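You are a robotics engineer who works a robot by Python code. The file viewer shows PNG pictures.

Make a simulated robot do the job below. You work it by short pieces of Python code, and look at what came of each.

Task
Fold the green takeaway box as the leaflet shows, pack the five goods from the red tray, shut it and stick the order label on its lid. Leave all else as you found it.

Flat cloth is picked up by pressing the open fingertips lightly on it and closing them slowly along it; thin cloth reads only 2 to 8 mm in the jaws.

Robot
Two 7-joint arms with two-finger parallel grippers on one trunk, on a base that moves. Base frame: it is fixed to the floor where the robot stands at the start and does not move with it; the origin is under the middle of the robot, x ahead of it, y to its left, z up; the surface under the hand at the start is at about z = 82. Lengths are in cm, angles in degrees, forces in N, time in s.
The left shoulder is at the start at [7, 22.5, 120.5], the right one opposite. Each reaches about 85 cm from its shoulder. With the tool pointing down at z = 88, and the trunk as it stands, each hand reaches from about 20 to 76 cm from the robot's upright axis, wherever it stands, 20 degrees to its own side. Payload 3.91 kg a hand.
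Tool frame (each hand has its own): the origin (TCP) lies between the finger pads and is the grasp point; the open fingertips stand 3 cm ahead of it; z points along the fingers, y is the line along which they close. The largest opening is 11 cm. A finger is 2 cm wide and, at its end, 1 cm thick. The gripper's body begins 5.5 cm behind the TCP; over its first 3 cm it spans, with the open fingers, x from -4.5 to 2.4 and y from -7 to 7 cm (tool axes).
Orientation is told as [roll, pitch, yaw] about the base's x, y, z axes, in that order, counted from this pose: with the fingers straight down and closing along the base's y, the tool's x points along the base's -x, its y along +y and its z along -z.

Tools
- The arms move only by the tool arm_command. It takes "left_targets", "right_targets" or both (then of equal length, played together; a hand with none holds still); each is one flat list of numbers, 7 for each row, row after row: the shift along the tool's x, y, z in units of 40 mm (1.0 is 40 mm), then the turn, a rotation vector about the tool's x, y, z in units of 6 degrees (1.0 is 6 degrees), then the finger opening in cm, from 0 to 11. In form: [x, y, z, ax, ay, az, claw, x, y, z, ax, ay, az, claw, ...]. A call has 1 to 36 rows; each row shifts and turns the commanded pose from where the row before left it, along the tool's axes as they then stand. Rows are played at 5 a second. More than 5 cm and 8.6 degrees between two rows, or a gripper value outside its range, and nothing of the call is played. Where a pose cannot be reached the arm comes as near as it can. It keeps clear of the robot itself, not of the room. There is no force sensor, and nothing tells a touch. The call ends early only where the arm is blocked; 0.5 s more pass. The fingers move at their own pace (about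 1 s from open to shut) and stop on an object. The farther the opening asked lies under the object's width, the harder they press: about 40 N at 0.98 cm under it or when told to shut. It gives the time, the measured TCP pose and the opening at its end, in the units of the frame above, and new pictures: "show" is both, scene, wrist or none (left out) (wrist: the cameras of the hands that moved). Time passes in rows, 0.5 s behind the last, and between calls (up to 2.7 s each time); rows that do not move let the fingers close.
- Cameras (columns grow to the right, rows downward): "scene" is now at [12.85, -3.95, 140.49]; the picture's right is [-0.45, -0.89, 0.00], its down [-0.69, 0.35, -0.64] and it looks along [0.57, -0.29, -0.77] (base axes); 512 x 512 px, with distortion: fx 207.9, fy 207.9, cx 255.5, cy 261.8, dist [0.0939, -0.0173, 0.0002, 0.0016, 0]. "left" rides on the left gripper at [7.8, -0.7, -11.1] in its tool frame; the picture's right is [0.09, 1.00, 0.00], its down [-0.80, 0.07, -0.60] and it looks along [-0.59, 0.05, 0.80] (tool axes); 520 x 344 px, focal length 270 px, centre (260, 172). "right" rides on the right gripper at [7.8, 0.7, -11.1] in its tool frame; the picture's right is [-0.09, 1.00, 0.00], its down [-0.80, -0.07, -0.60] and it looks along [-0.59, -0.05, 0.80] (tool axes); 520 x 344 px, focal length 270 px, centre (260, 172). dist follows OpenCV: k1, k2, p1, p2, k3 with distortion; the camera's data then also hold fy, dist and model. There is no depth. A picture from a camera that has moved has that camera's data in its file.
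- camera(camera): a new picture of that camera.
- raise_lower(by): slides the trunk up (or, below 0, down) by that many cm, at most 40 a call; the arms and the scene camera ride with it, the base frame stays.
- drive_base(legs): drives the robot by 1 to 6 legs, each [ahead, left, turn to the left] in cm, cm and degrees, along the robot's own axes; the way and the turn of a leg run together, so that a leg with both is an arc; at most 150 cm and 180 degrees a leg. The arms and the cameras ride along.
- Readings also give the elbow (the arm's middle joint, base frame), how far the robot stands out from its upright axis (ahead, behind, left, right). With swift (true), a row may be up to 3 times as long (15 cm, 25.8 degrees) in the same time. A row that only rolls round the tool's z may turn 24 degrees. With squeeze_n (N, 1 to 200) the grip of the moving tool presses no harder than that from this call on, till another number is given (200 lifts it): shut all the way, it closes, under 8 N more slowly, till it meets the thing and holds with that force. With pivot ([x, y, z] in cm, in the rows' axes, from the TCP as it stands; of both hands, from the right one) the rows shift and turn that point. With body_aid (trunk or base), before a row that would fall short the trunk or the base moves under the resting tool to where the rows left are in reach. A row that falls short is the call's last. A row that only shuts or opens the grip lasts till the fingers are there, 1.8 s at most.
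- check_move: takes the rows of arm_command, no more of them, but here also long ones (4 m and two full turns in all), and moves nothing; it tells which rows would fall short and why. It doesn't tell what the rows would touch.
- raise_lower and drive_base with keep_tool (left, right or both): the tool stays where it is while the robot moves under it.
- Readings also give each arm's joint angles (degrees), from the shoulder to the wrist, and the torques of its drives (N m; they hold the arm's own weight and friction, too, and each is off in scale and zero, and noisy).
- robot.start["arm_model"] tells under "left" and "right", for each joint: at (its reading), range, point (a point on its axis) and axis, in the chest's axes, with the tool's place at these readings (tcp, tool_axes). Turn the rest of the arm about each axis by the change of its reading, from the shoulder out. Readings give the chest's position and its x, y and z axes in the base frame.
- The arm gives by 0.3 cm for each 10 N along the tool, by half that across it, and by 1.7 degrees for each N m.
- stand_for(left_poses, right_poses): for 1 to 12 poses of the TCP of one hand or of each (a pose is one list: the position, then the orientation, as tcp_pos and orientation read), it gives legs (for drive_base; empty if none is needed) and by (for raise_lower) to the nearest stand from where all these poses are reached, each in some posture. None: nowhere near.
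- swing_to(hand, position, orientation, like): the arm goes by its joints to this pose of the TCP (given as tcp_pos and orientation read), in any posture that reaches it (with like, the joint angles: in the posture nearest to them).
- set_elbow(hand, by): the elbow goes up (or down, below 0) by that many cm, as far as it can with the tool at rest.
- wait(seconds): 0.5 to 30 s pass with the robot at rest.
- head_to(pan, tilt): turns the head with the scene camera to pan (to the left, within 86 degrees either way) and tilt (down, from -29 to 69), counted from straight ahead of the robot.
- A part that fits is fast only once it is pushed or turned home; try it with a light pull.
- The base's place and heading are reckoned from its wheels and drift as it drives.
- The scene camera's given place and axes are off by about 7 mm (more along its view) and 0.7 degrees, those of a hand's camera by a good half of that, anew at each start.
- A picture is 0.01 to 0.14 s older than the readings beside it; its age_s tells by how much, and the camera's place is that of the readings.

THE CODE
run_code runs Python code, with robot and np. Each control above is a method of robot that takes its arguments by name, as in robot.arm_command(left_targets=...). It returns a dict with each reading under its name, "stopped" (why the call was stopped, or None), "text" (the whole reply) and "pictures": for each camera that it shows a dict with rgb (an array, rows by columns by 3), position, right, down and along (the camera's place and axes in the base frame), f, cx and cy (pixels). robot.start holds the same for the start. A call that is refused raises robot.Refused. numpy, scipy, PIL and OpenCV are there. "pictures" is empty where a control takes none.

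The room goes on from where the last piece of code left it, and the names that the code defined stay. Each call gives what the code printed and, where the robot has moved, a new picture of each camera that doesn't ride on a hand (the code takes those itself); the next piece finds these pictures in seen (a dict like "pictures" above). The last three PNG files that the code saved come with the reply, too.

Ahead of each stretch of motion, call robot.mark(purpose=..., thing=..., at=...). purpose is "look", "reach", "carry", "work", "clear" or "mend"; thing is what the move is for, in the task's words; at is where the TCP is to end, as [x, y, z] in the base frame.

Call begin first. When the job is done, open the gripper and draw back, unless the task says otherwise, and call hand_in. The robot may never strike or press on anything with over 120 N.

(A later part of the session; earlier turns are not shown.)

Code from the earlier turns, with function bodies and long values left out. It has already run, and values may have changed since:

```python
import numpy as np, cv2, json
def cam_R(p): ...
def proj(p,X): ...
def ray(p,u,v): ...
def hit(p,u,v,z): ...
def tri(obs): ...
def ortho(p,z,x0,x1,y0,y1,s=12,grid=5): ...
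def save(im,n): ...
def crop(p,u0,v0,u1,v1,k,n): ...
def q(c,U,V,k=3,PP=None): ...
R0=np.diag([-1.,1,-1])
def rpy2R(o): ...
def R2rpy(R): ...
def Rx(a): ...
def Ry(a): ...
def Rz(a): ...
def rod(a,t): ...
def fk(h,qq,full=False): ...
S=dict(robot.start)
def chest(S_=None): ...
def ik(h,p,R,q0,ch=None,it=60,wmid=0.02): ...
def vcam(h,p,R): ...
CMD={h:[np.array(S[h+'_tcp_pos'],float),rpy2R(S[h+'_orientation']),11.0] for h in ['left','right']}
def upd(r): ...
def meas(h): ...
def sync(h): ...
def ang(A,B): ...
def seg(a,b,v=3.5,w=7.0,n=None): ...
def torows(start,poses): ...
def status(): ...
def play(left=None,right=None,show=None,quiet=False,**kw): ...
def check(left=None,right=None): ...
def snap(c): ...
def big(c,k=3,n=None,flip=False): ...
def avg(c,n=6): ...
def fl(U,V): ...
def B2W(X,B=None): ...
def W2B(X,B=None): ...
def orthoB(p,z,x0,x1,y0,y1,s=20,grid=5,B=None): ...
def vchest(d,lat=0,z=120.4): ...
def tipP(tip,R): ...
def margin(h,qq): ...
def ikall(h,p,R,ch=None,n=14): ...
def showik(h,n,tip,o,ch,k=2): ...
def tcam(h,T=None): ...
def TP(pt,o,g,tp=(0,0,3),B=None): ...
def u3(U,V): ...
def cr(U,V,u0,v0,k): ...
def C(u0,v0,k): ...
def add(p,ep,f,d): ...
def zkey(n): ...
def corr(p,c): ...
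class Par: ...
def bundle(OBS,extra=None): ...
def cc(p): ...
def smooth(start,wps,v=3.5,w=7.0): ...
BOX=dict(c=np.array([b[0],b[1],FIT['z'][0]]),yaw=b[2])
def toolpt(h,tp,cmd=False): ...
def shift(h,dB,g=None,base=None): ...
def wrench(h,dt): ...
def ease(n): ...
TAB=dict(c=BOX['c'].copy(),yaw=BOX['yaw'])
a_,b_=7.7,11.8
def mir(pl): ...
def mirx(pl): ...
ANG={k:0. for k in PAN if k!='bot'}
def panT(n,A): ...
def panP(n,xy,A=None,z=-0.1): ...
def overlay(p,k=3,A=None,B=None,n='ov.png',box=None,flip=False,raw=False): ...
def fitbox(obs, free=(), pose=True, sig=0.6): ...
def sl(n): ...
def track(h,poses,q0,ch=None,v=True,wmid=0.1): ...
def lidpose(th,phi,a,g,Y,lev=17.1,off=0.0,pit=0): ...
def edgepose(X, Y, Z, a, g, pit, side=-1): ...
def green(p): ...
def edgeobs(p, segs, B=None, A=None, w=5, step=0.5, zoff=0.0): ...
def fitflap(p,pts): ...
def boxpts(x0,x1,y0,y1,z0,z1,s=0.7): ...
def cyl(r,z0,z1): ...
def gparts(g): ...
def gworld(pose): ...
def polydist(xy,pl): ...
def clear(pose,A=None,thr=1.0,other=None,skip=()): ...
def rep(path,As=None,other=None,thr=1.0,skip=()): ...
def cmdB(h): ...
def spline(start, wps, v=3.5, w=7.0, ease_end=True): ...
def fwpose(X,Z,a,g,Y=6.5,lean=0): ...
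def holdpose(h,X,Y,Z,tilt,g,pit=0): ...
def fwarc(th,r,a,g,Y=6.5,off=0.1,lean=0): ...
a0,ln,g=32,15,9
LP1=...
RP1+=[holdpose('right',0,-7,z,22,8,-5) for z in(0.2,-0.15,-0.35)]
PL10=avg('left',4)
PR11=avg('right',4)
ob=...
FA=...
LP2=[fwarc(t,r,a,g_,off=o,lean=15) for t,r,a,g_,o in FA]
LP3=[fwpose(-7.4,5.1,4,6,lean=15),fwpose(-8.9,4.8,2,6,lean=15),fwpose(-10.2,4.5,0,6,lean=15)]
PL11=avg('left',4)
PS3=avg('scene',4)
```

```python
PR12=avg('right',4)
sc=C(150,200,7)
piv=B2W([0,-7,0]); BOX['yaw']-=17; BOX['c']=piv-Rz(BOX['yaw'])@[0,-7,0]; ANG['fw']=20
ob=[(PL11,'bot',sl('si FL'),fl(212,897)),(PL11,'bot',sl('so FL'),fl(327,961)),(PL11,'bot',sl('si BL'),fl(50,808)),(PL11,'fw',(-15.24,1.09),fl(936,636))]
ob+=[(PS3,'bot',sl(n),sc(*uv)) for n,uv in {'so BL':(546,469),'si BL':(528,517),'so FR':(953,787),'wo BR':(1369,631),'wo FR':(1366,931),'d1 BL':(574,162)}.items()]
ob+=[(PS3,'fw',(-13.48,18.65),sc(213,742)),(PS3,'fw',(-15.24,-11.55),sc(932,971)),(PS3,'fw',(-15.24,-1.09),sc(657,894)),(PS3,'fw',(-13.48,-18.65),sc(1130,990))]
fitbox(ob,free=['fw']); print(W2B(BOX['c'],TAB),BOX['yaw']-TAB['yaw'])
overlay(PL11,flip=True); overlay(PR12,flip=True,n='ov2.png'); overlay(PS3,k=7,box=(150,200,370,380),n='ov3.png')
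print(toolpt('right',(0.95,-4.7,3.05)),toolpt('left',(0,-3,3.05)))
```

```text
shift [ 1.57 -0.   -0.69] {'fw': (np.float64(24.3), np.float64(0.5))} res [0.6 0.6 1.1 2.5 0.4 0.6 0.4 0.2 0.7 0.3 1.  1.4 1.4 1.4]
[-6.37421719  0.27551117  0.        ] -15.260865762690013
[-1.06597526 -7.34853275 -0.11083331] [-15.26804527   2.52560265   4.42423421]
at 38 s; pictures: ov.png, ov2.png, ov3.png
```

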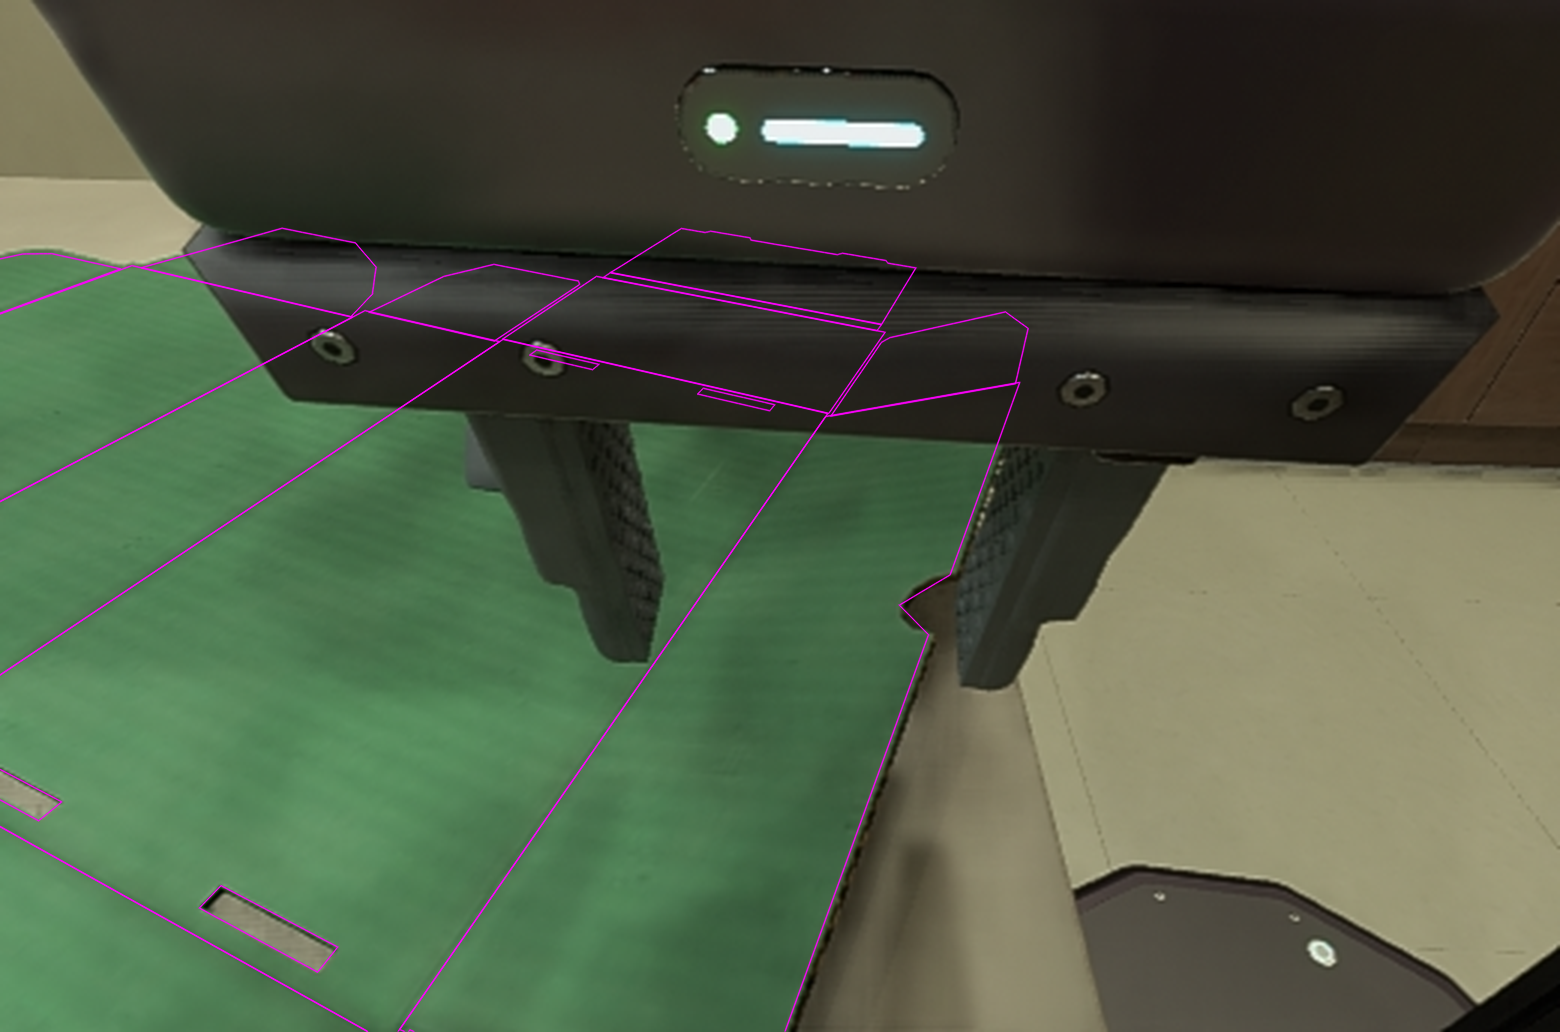

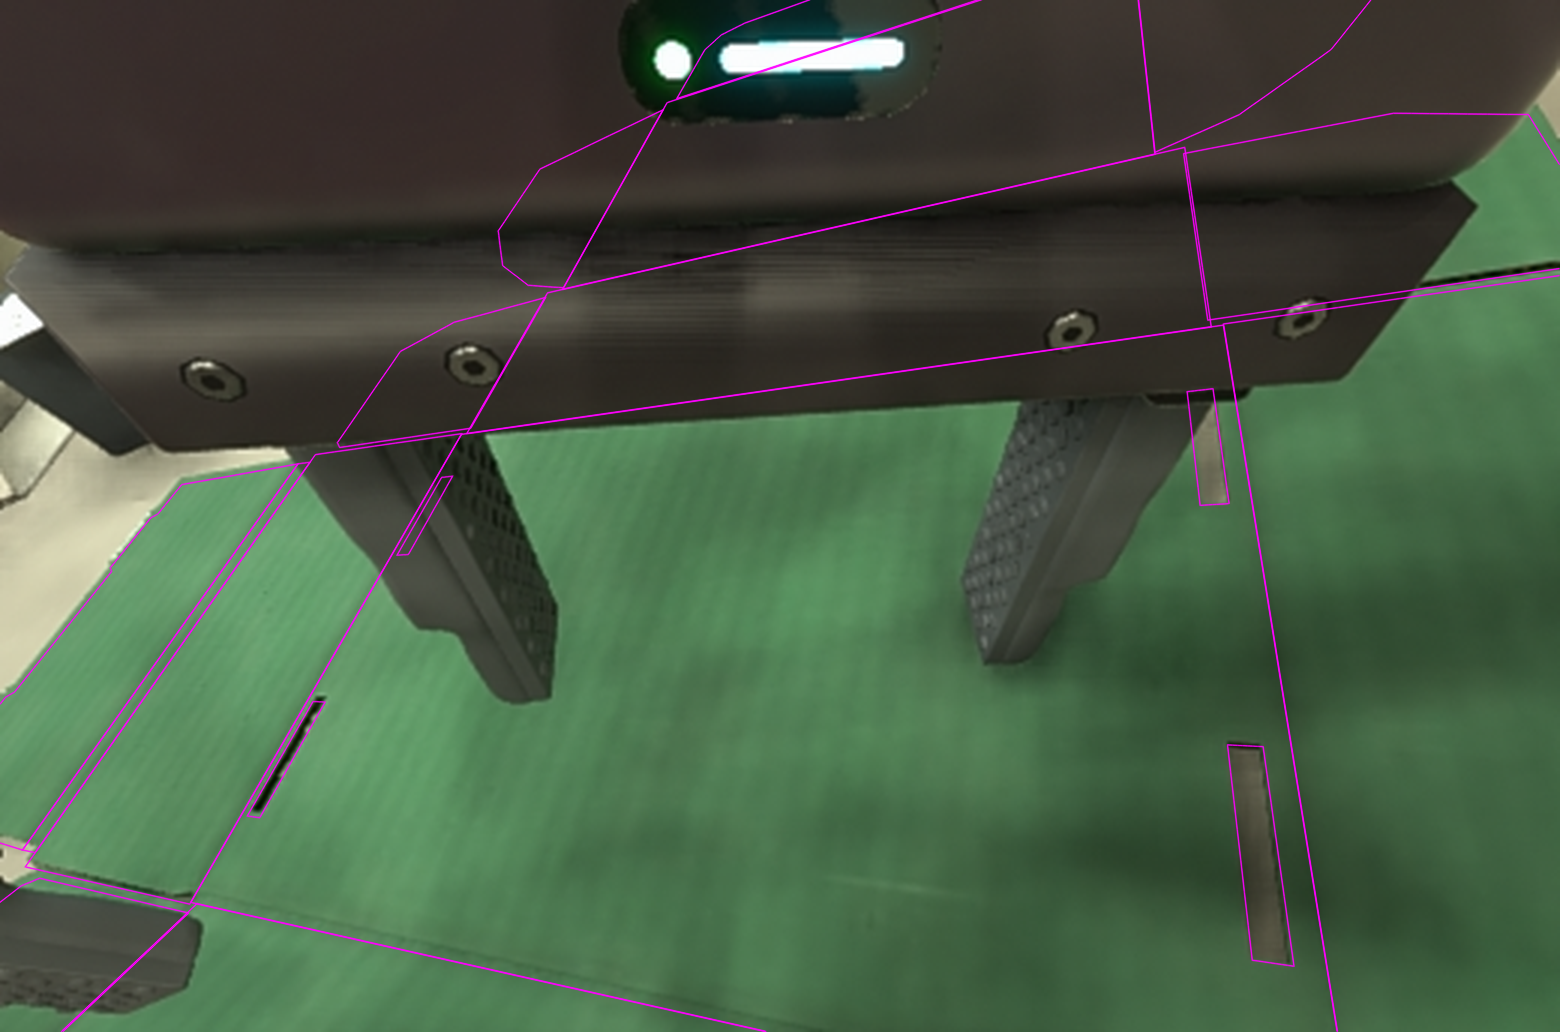

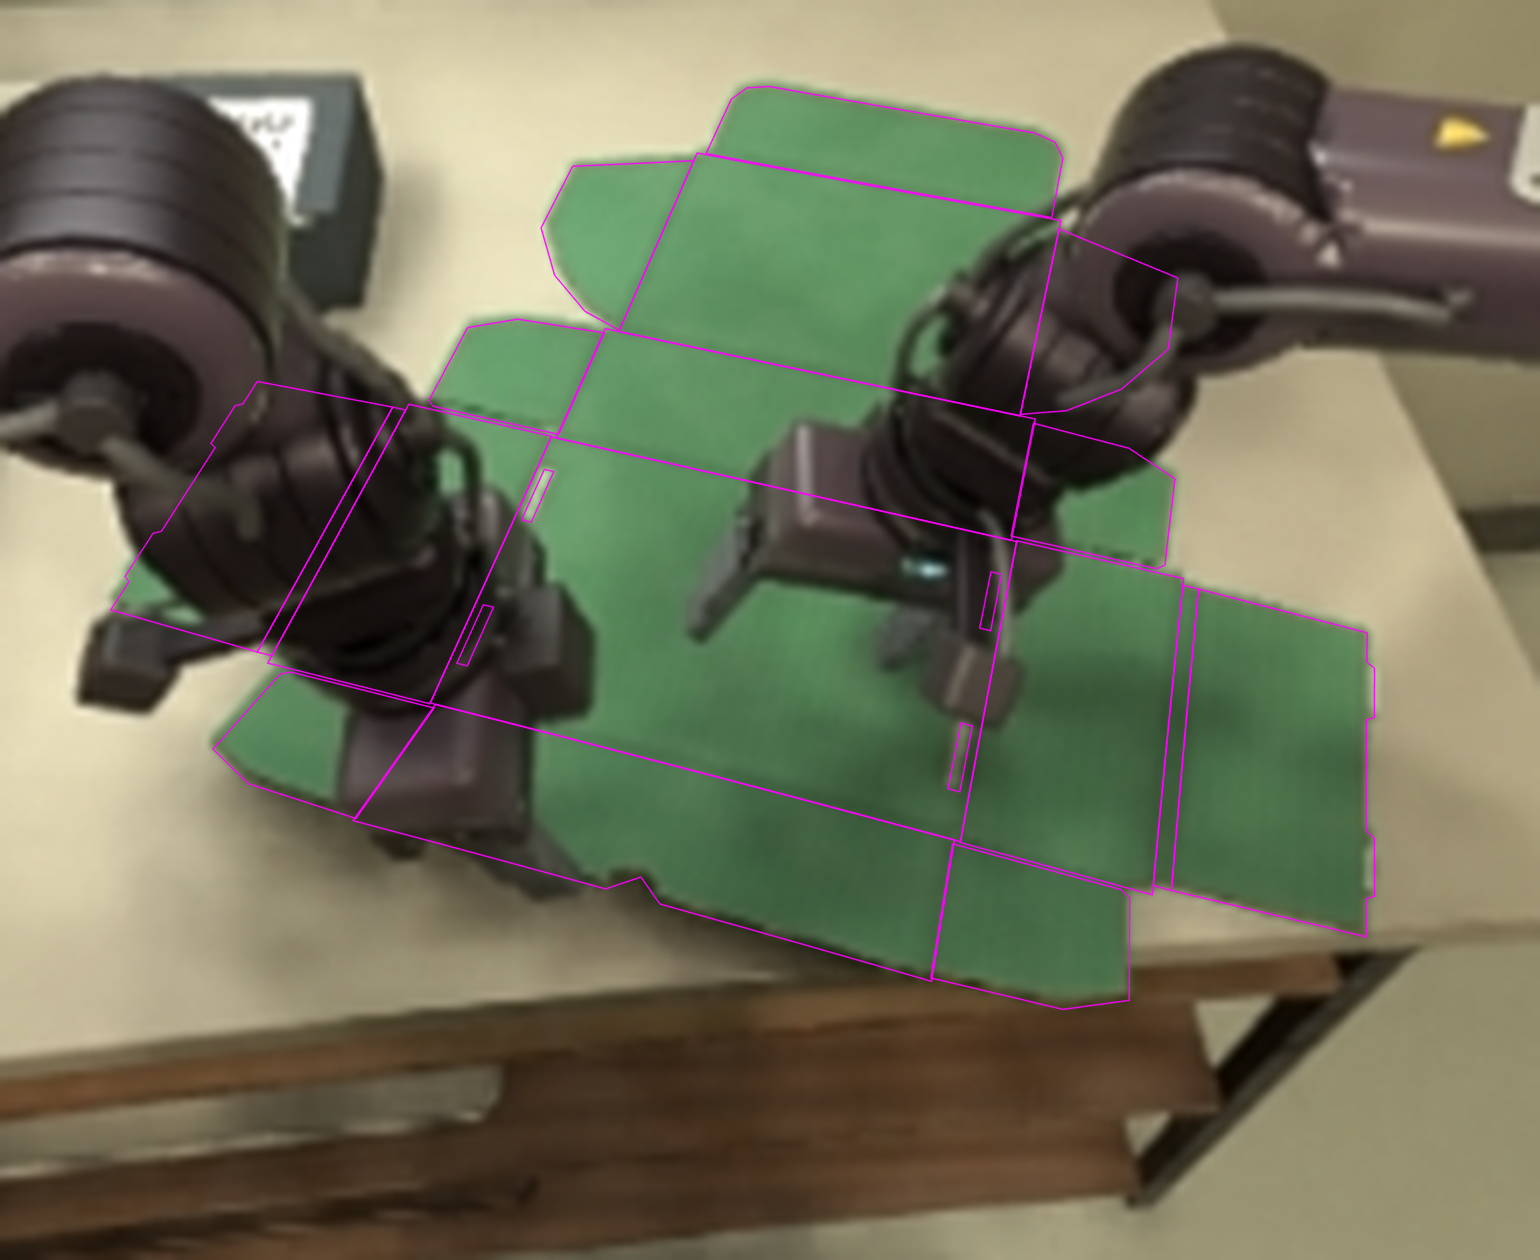

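```python
def wallpose(th,r,g,Y,lean=15,off=0.0,B=None,a=None):
    # tip centre at radius r along a front wall at angle th; off: shift to the wall's inner side
    t=np.radians(th); a=90-th if a is None else a
    return TP([-a_-r*np.cos(t)+off*np.sin(t),Y,-0.1+r*np.sin(t)+off*np.cos(t)],Ry(-a)@Rx(-lean)@Rz(-90)@R0,g,(0,0,3.05),B)
pR,RR=cmdB('right'); print(pR,R2rpy(RR))
def holdR(X,Y,Z,tilt,g,yaw,pit=-5): return TP([X,Y,Z],Rz(yaw)@Rx(tilt)@Ry(pit)@R0,g,(0.95,-(g/2+0.5),3.05))
RP=[holdR(-1.1,-6.9,z,t,8,17.7) for z,t in [(-0.3,16),(-0.3,10),(-0.35,5),(-0.45,1.5),(-0.65,0)]]
for th0 in [45,40]:
  for ln in [15,22]:
    o=-7.54*np.sin(np.radians(th0-24))-0.35+2.25
    LP=spline(CMD['left'],[wallpose(th0,9.0,4.5,4.5,ln,o-0.3,a=25),wallpose(th0,7.6,4.5,4.5,ln,o),wallpose(th0,4.4,4.5,4.5,ln,o)])
    LC=[wallpose(th0,4.4,g,4.5,ln,o*g/4.5) for g in [3.4,2.3,1.2,0.3,0]]
    print(th0,ln,len(LP)); rep(LP,other=RP[-1],thr=0.6); rep(LC,other=RP[-1],skip=['fw']); check(left=LP+LC)
    B2=dict(c=B2W([-9,0.3,0],TAB),yaw=TAB['yaw'])
    check(left=[LP[3],LP[-1],wallpose(90,4.4,0,4.5,ln,B=B2),wallpose(110,4.4,0,4.5,ln,B=B2),wallpose(122,4.4,0,4.5,ln,B=B2),wallpose(135,4.4,0,4.5,ln,B=B2)])
check(right=RP)
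```

```text
[-1.62204062 -3.94808637  4.30456962] [22.07597589 -4.63509143 16.20228816]
45 15 10
  0 hands 2.1
  1 hands 2.7
  2 hands 3.7
  8 f-/fw 0.3
  9 f-/fw 0.3, f-/table 0.2, hands 3.9
  0 f-/table 0.8
every row is in reach
every row is in reach
45 22 10
  0 hands 2.3
  1 hands 2.9
  2 hands 3.9
  8 f-/fw 0.3
  9 f-/fw 0.3, f-/table 0.2, hands 3.9
  0 f-/table 0.7
every row is in reach
every row is in reach
40 15 11
  0 hands 2.1
  1 hands 2.6
  2 hands 3.6
  8 f-/fw 0.4
  9 f-/fw 0.3
  10 f-/fw 0.3, f-/table 0.2, hands 3.7
  0 f-/table 0.7
left hand would fall short: row 9 (row 9: the arm would meet the robot's body; short by 0.5 cm and 5.0 degrees; another posture of the arm reaches the last pose; with body_aid the robot looks for a place from which the rows are in reach)
every row is in reach
40 22 11
  0 hands 2.2
  1 hands 2.8
  2 hands 3.8
  8 f-/fw 0.4
  9 f-/fw 0.3
  10 f-/fw 0.3, f-/table 0.1, hands 3.7
  0 f-/table 0.6
every row is in reach
every row is in reach
every row is in reach
at 38 s; pictures: scene
```

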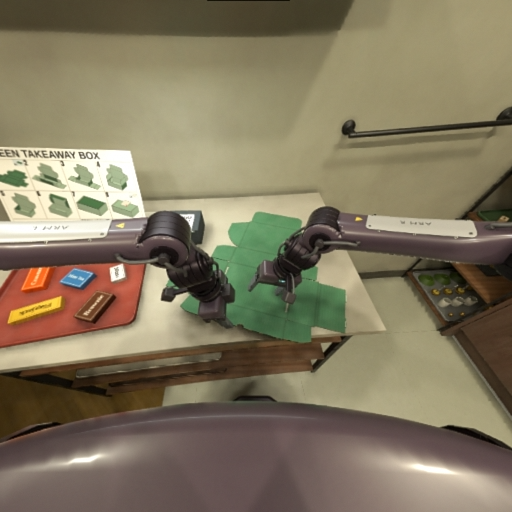

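```python
cp=toolpt('right',(0.95,-4.5,3.05),True); print(cp)
th0,ln=44,18; o=-7.54*np.sin(np.radians(th0-24))-0.35+2.25
LP=spline(CMD['left'],[wallpose(th0,9.0,4.5,4.5,ln,o-0.3,a=25),wallpose(th0,7.6,4.5,4.5,ln,o),wallpose(th0,4.6,4.5,4.5,ln,o)])
RP=[list(CMD['right'])]*3+[holdR(cp[0],cp[1],z,t,8,18) for z,t in [(-0.3,17),(-0.3,12),(-0.3,7),(-0.35,3),(-0.45,1),(-0.62,0)]]
LC=[wallpose(th0,4.6,g,4.5,ln,o*g/4.5) for g in [3.6,2.7,1.8,0.9,0,0]]
robot.mark(purpose='mend',thing='green takeaway box',at=LC[-1][0].tolist())
play(left=LP+LC,right=RP)
ANG['fw']=th0
PL12=avg('left',4); overlay(PL12,flip=True); PR13=avg('right',4); overlay(PR13,flip=True,n='ov2.png')
```

```text
[-1.33702994 -7.01412458 -0.27507868]
left [ 36.93 -16.09  87.32] [  47.3  -12.3 -144.7] gap 0.25 err [-0.02  0.1  -0.04] 0.2 q [-24.5, 35.7, -13.4, 137.3, -33.1, -43.3, -36.3]
right [ 39.86 -29.59  85.34] [ -0.   -4.7 -23.3] gap 7.97 err [-0.08 -0.14  0.59] 0.3 q [89.9, 16.0, -105.6, 94.7, -73.2, -6.1, 165.6]
at 44 s; pictures: scene, ov.png, ov2.png
```

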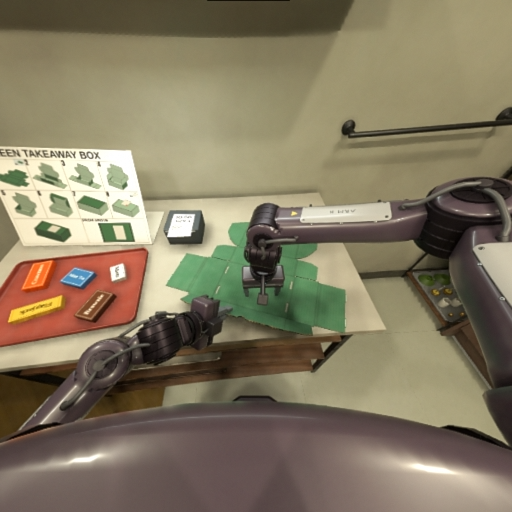

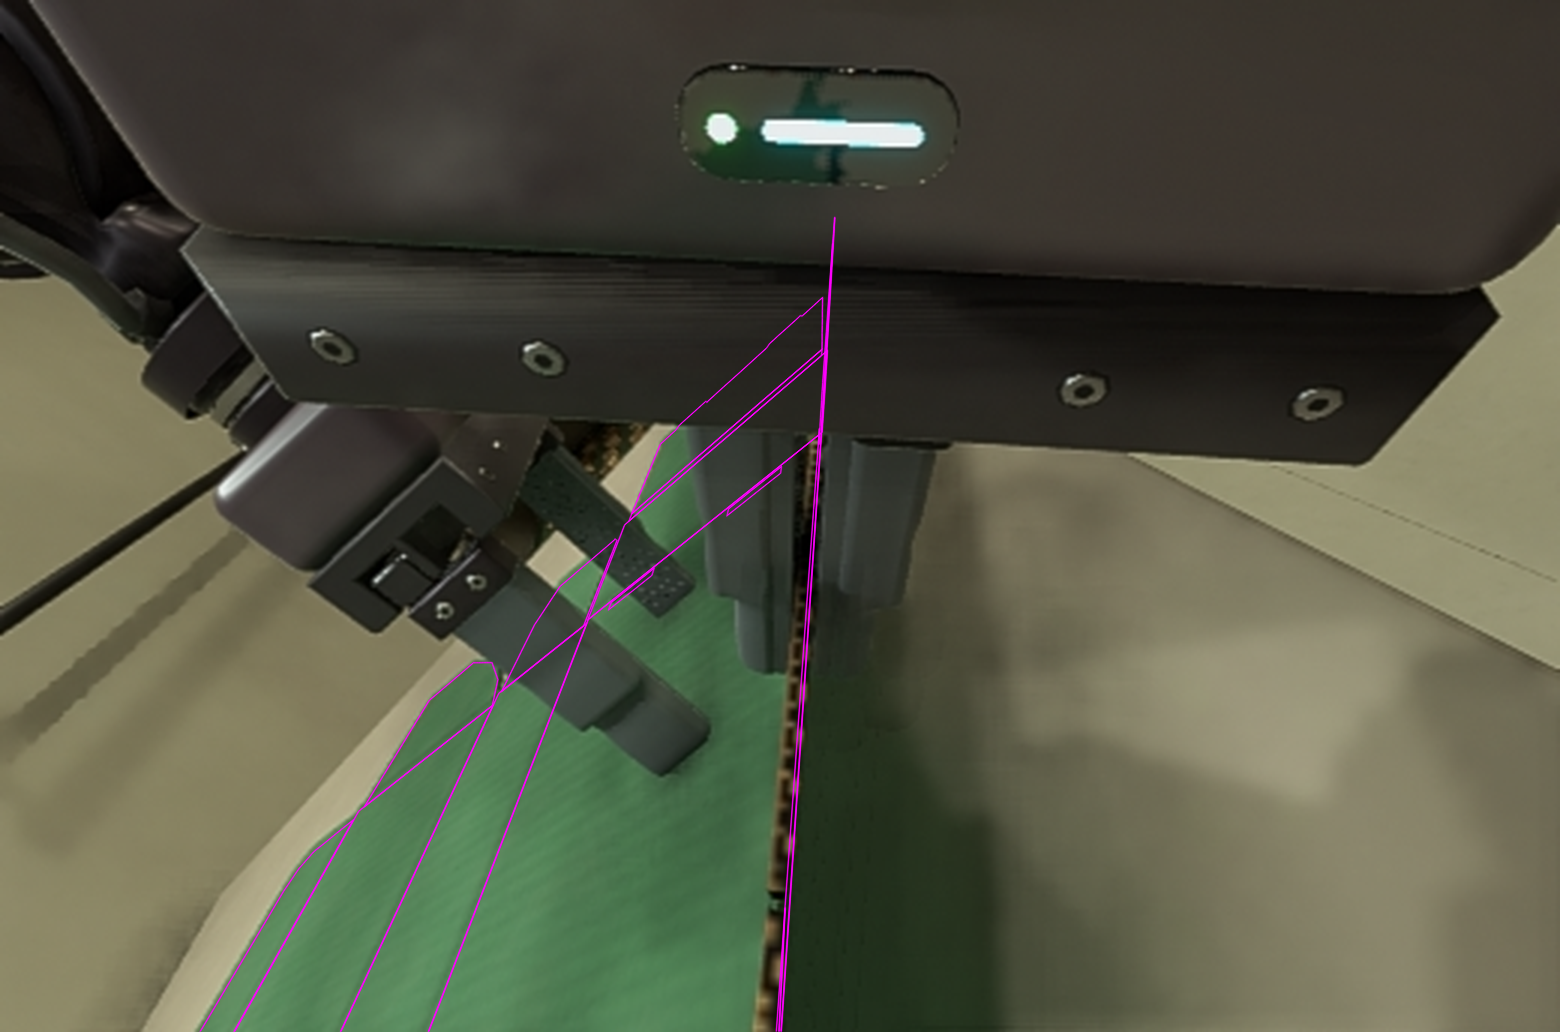

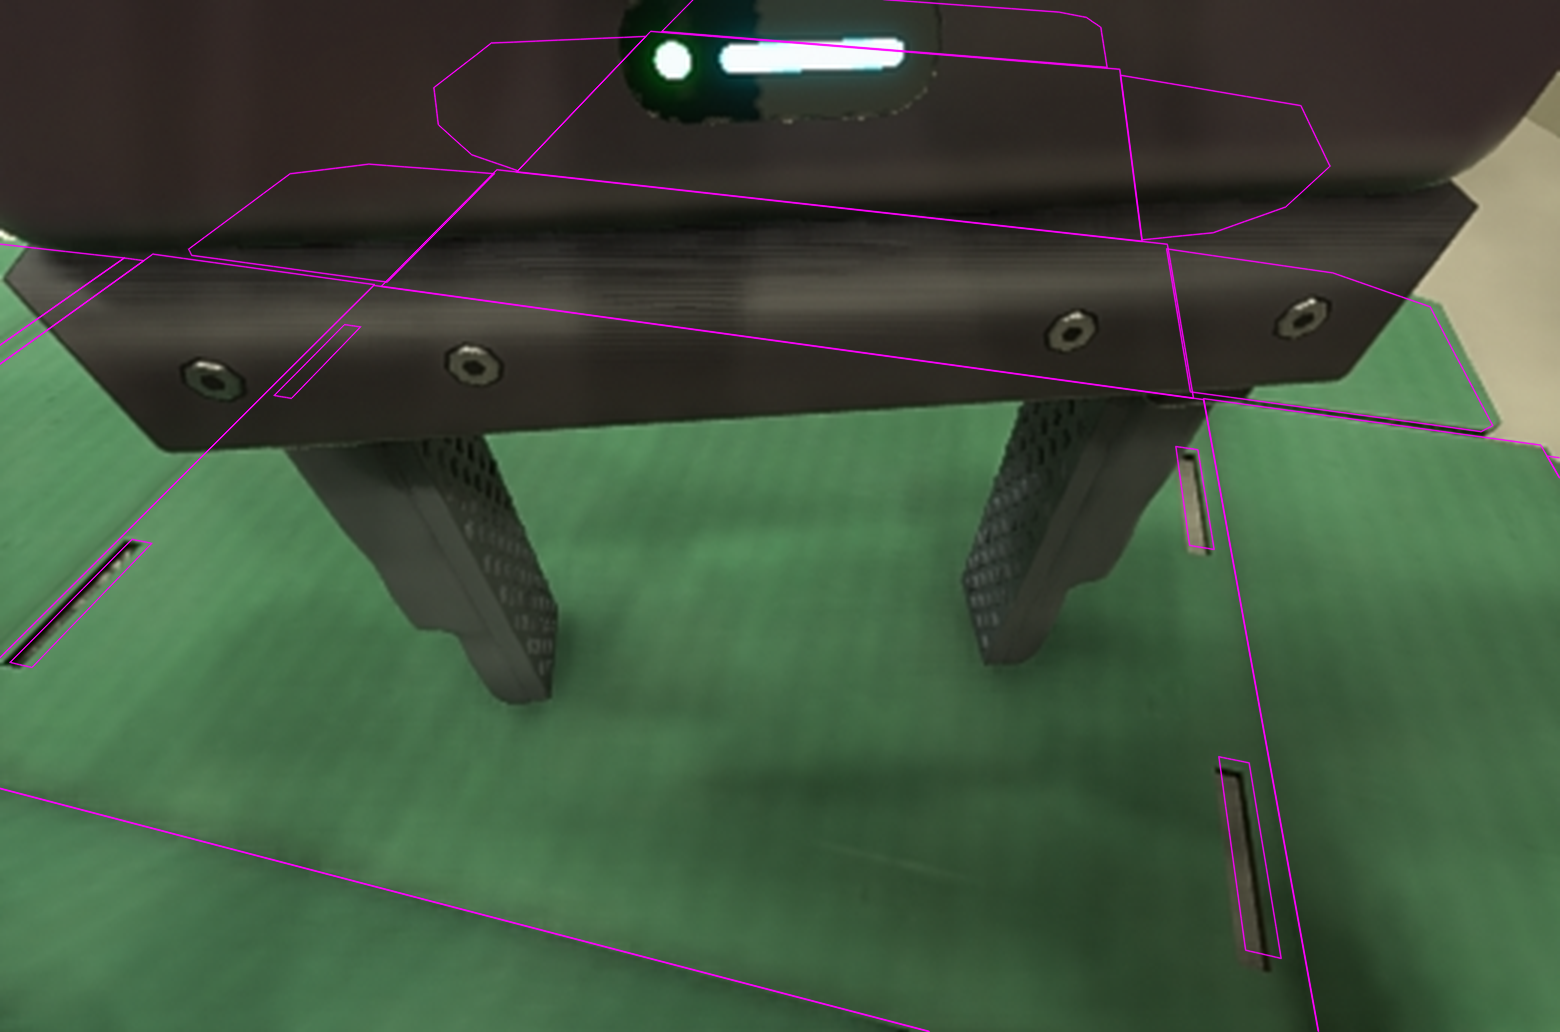

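```python
B1=dict(c=BOX['c'].copy(),yaw=BOX['yaw']); B2=dict(c=B2W([-9,0.3,0],TAB),yaw=TAB['yaw'])
def mixB(A,B,t): return dict(c=A['c']+(B['c']-A['c'])*t,yaw=A['yaw']+(B['yaw']-A['yaw'])*t)
def up(pose,dz): return [pose[0]+[0,0,dz],pose[1],pose[2]]
ths=[44,44,49,56,63,70,77,84,92,100,108,115,120,122,118,111,104,97,90]
LP=[up(wallpose(t,4.6,0,4.5,18,B=mixB(B1,B2,min(1,(t-44)/40) if i<9 else 1)),0.15*min(1,(t-44)/12)) for i,t in enumerate(ths)]
check(left=LP)
_=track('left',LP,S['left_joint angles'])
```

```text
every row is in reach
0 [-22  40 -17 137 -31 -43 -33] 0.0 0.0 m 7
1 [-21  41 -17 137 -30 -43 -33] 0.0 0.0 m 7
2 [-14  39 -18 137 -43 -49 -19] 0.0 0.0 m 7
3 [  0  35 -21 136 -69 -54  10] 0.0 0.0 m 8
4 [ 25  43 -42 133 -79 -46  41] 0.0 0.0 m 5
5 [ 47  45 -61 131 -79 -36  59] 0.0 0.0 m 5
6 [ 60  44 -71 127 -79 -26  68] 0.0 0.0 m 5
7 [ 69  42 -79 123 -77 -16  74] 0.0 0.0 m 7
8 [ 76  41 -85 117 -74  -4  74] 0.0 0.0 m 10
9 [ 82  38 -91 109 -73   7  72] 0.0 0.0 m 11
10 [ 86  34 -96 100 -72  18  70] 0.0 0.0 m 12
11 [  89   30 -102   92  -72   29   68] 0.0 0.0 m 12
12 [  91   26 -107   86  -71   37   66] 0.0 0.0 m 13
13 [  92   24 -111   84  -69   41   66] 0.0 0.0 m 15
14 [  94   27 -110   90  -66   36   69] 0.0 0.0 m 18
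15 [  94   31 -109   98  -64   27   73] 0.0 0.0 m 20
16 [  95   35 -107  106  -62   18   75] 0.0 0.0 m 22
17 [  94   38 -106  114  -61    9   77] 0.0 0.0 m 23
18 [  94   40 -105  120  -60    0   79] 0.0 0.0 m 24
at 44 s; pictures: scene
```

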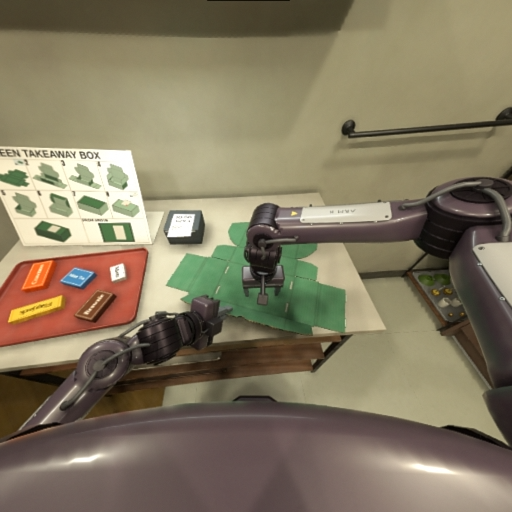

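```python
def BM(B): return Rz(B['yaw'])@Rx(B.get('roll',0))@Ry(B.get('pitch',0))
def B2W(X,B=None):
    B=B or BOX; return B['c']+np.asarray(X,float)@BM(B).T
def W2B(X,B=None):
    B=B or BOX; return (np.asarray(X,float)-B['c'])@BM(B)
def TP(pt,o,g,tp=(0,0,3),B=None):
    B=B or BOX; R=BM(B)@(rpy2R(o) if np.ndim(o)==1 else o)
    return [B2W(pt,B)-R@np.array(tp,float),R,float(g)]
def rolled(B,rho,Yp,dz=0):
    o=dict(yaw=B['yaw'],roll=rho,c=B['c']); o['c']=B['c']+B2W([0,Yp,-0.2],B)-B2W([0,Yp,-0.2],o)+[0,0,dz]; return o
def flappose(th,g,bend,rad,ins,B=None,pit=0,lidang=0):
    # tips on the right dust flap, 'ins' cm outside its crease; flap bent by 'bend'
    A=dict(ANG,bw=th,lid=lidang,dR=bend); R,t=panT('dR',A)
    return TP(R@np.array([a_+rad,-10.78-ins,-0.1])+t,R@Rx(90)@Ry(pit)@R0,g,(0,0,3.05),B)
class useB:
    def __init__(s,B): s.B=B
    def __enter__(s): s.o=dict(BOX); BOX.clear(); BOX.update(s.B)
    def __exit__(s,*a): BOX.clear(); BOX.update(s.o)
B3=rolled(B2,-10,28)
hovR=flappose(0,5,10,14.5,10.0,B3)
RP=spline(CMD['right'],[shift('right',[0.5,-0.5,3.5]),[hovR[0]+Rz(B2['yaw'])@[-8,-1,2],hovR[1]@Rx(20),6],hovR],v=3,w=6.5)
print(len(RP),W2B(hovR[0],B2))
plan=[(0,-10,90),(10,-9,90),(25,-6,88),(45,-2,84),(70,0,78),(90,0,74),(110,0,72),(124,0,72)]
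RF=[];
for th,rho,fw in plan:
    Bk=rolled(B2,rho,28,0.2); pr_=flappose(th,0,10,14.5,0.8,Bk); pl_=wallpose(fw,4.6,0,4.5,18,B=Bk); RF.append(pr_)
    with useB(Bk): print(th,clear(pr_,dict(ANG,fw=fw,bw=th,dR=10),2.0,pl_,skip=['dR','lid']),clear(pl_,dict(ANG,fw=fw,bw=th,dR=10),2.0,skip=['fw']))
check(right=RP); check(right=[RP[1],RP[len(RP)//2],RP[-1]]+RF)
_=track('right',[RP[1],RP[len(RP)//2],RP[-1]]+RF,S['right_joint angles'])
```

```text
15 [ 22.2        -22.43646855  11.09591998]
0 [] []
10 [] []
25 [] []
45 [] []
70 [] []
90 [] []
110 ['cam/iR 1.6', 'cam/table 1.9'] []
124 ['cam/iR 0.0', 'cam/table 0.3'] ['body/lid 1.4', 'body/tuck 0.7', 'body/dL 1.6']
every row is in reach
every row is in reach
0 [  92   20 -103   97  -75   -3  164] 0.0 0.0 m 8
1 [ 90  53 -96  89 -62  26 130] 0.0 0.0 m 22
2 [  72   18 -109    3    0   97  157] 0.3 0.5 m 1
3 [  73   14 -108   12  -18   85  142] 0.0 0.0 m 10
4 [  76   21 -101   25  -30   77  122] 0.0 0.0 m 23
5 [ 74  30 -92  40 -33  69 106] 0.0 0.0 m 38
6 [ 66  42 -82  57 -27  62  91] 0.0 0.0 m 53
7 [ 56  54 -75  78 -15  56  74] 0.0 0.0 m 59
8 [ 49  62 -74  90  -4  54  59] 0.0 0.0 m 54
9 [ 44  67 -77  97   5  55  40] 0.0 0.0 m 47
10 [ 40  68 -79  99  11  57  25] 0.0 0.0 m 45
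at 44 s; pictures: scene
```

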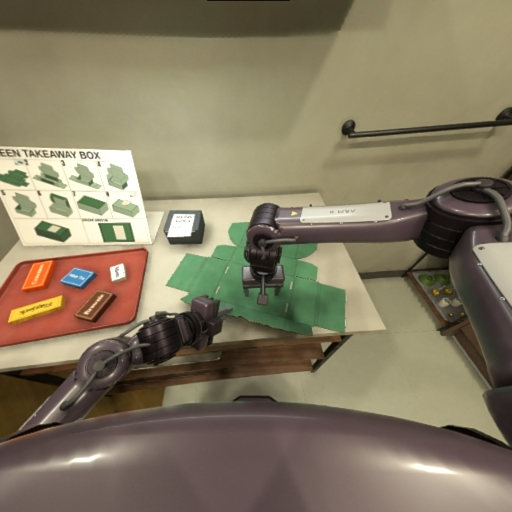

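```python
B2=dict(c=B2W([-9,0.3,0],TAB),yaw=TAB['yaw']-12); B4=dict(c=B2W([-8,0.3,0],TAB),yaw=TAB['yaw'])
B3=rolled(B2,-10,28)
hovR=flappose(0,5,10,14.8,10.0,B3)
RP=spline(CMD['right'],[shift('right',[0.5,-0.5,3.5]),[hovR[0]+Rz(B2['yaw'])@[-8,-1,2],hovR[1]@Rx(20),6],hovR],v=3,w=6.5)
plan=[(0,-10,90,10),(10,-9,90,10),(25,-6,88,8),(45,-2,84,4),(70,0,78,0),(90,0,74,0),(110,0,70,-4),(122,0,68,-6)]
RF=[];LF=[]
for th,rho,fw,bd in plan:
    Bk=rolled(mixB(B2,B4,np.clip((th-25)/65,0,1)),rho,28,0.2); pr_=flappose(th,0,bd,14.8,0.8,Bk); pl_=wallpose(fw,4.6,0,4.5,18,B=Bk); RF.append(pr_); LF.append(pl_)
    with useB(Bk): print(th,clear(pr_,dict(ANG,fw=fw,bw=th,dR=bd),2.5,pl_,skip=['dR','lid']),clear(pl_,dict(ANG,fw=fw,bw=th,dR=bd),2.5,skip=['fw']))
check(right=[RP[1],RP[len(RP)//2],RP[-1]]+RF)
_=track('right',[RP[1],RP[len(RP)//2],RP[-1]]+RF,S['right_joint angles'])
ths=[44,44,49,56,63,70,77,84,92,100,108,115,120,122,118,111,104,97]
LP=[up(wallpose(t,4.6,0,4.5,18,B=mixB(B1,B2,min(1,(t-44)/40) if i<9 else 1)),np.interp(i,[1,3,7,10],[0,0.4,0.4,0.2])) for i,t in enumerate(ths)]
LP+=[wallpose(t,4.6,0,4.5,18,B=rolled(B2,r,28,0.1)) for t,r in [(92,-2.5),(90,-6),(90,-9),(90,-10)]]
check(left=LP+LF[2::2])
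rep(RP,other=LP,thr=1.5)
```

```text
0 [] []
10 [] []
25 [] []
45 [] []
70 [] []
90 [] []
110 [] []
122 [] []
every row is in reach
0 [  92   20 -102   97  -75   -4  165] 0.0 0.0 m 7
1 [ 88  64 -94 102 -58  19 139] 0.0 0.0 m 26
2 [ 74  48 -91  50 -40  66 126] 0.0 0.0 m 44
3 [ 67  39 -82  49 -41  56 125] 0.0 0.0 m 43
4 [ 65  43 -77  56 -40  51 118] 0.0 0.0 m 44
5 [ 60  47 -71  63 -34  51 107] 0.0 0.0 m 50
6 [ 58  47 -72  63 -26  60  91] 0.0 0.0 m 55
7 [ 59  50 -77  69 -18  67  72] 0.0 0.0 m 48
8 [ 60  55 -81  78 -12  67  55] 0.0 0.0 m 48
9 [ 62  61 -89  87  -8  67  35] 0.0 0.0 m 48
10 [ 64  64 -94  91  -8  65  21] 0.0 0.0 m 50
every row is in reach
at 44 s; pictures: scene
```

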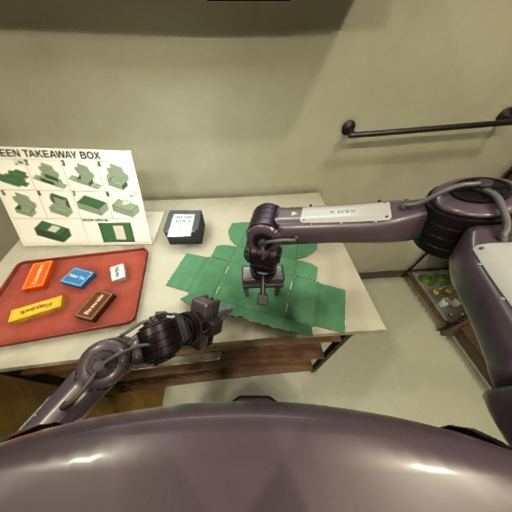

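```python
robot.mark(purpose='work',thing='green takeaway box',at=LP[13][0].tolist())
play(left=LP[:14],right=RP)
BOX.clear(); BOX.update(B2); ANG['fw']=122
PL13=avg('left',4); overlay(PL13,flip=True); PS4=avg('scene',4); overlay(PS4,k=7,box=(150,190,370,370),n='ov2.png')
```

```text
left [ 41.34 -21.3   88.66] [ -33.   -15.  -118.5] gap 0.25 err [ 0.09 -0.12 -0.05] 0.4 q [89.2, 18.1, -105.9, 74.0, -84.4, 38.2, 45.9]
right [ 44.65 -59.28  93.36] [ 70.1  -0.1 -38.2] gap 5.07 err [0.01 0.02 0.02] 0.1 q [73.8, 51.5, -91.1, 56.2, -35.0, 63.5, 130.4]
at 48 s; pictures: scene, ov.png, ov2.png
```

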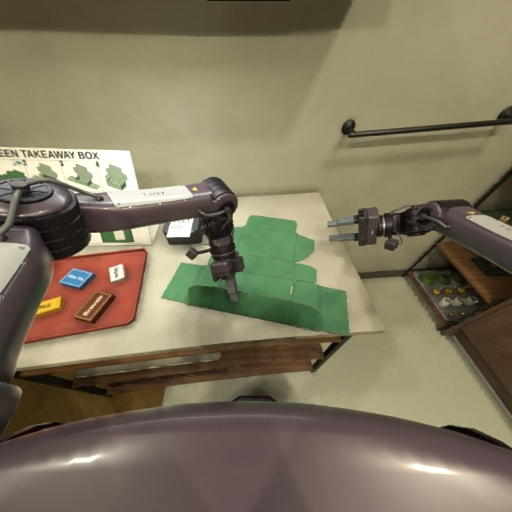

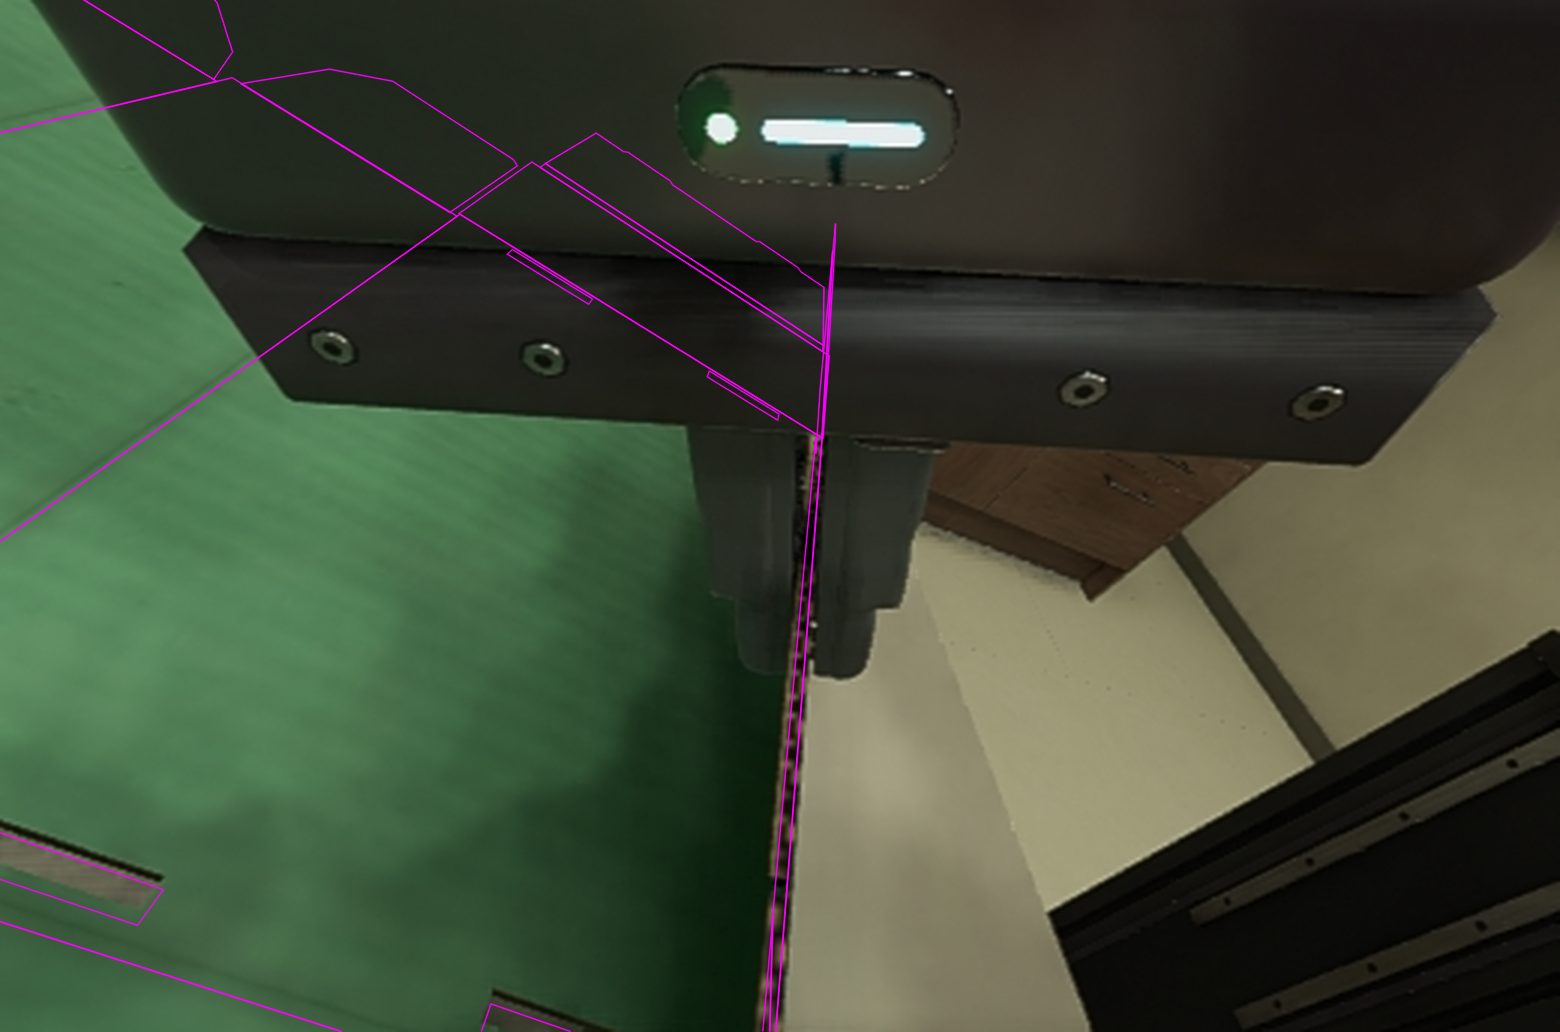

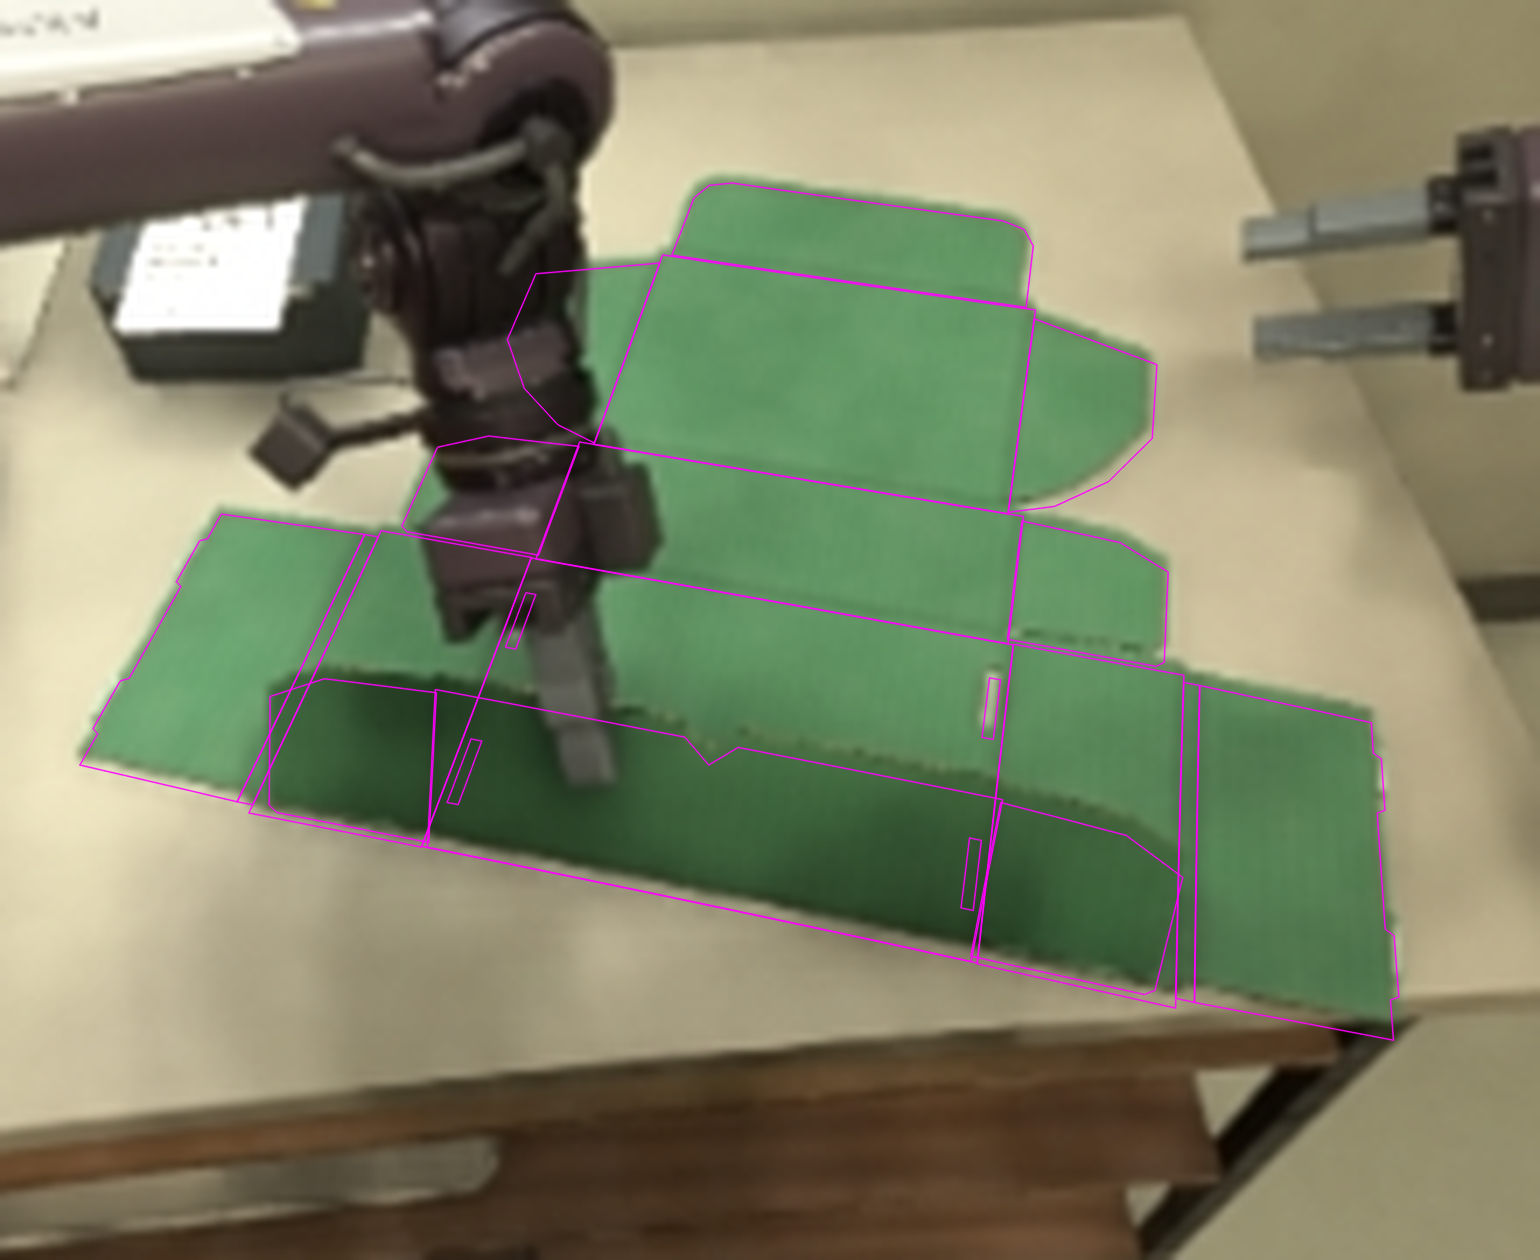

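```python
robot.mark(purpose='work',thing='green takeaway box',at=LP[-1][0].tolist())
play(left=LP[14:])
BOX.clear(); BOX.update(rolled(B2,-10,28,0.1)); ANG['fw']=90
PL14=avg('left',4); overlay(PL14,flip=True); PR14=avg('right',4); overlay(PR14,flip=True,n='ov2.png'); PS5=avg('scene',4); overlay(PS5,k=7,box=(150,180,370,360),n='ov3.png')
```

```text
left [ 39.28 -17.42  93.47] [  -0.2  -27.9 -127.8] gap 0.25 err [ 0.12 -0.01 -0.08] 0.3 q [96.2, 52.6, -102.3, 119.8, -58.3, 15.2, 58.1]
right [ 44.64 -59.26  93.37] [ 70.1  -0.1 -38.2] gap 5.07 err [-0.    0.04  0.03] 0.1 q [74.3, 51.7, -91.1, 56.5, -35.3, 63.4, 130.7]
at 51 s; pictures: scene, ov.png, ov2.png, ov3.png
```

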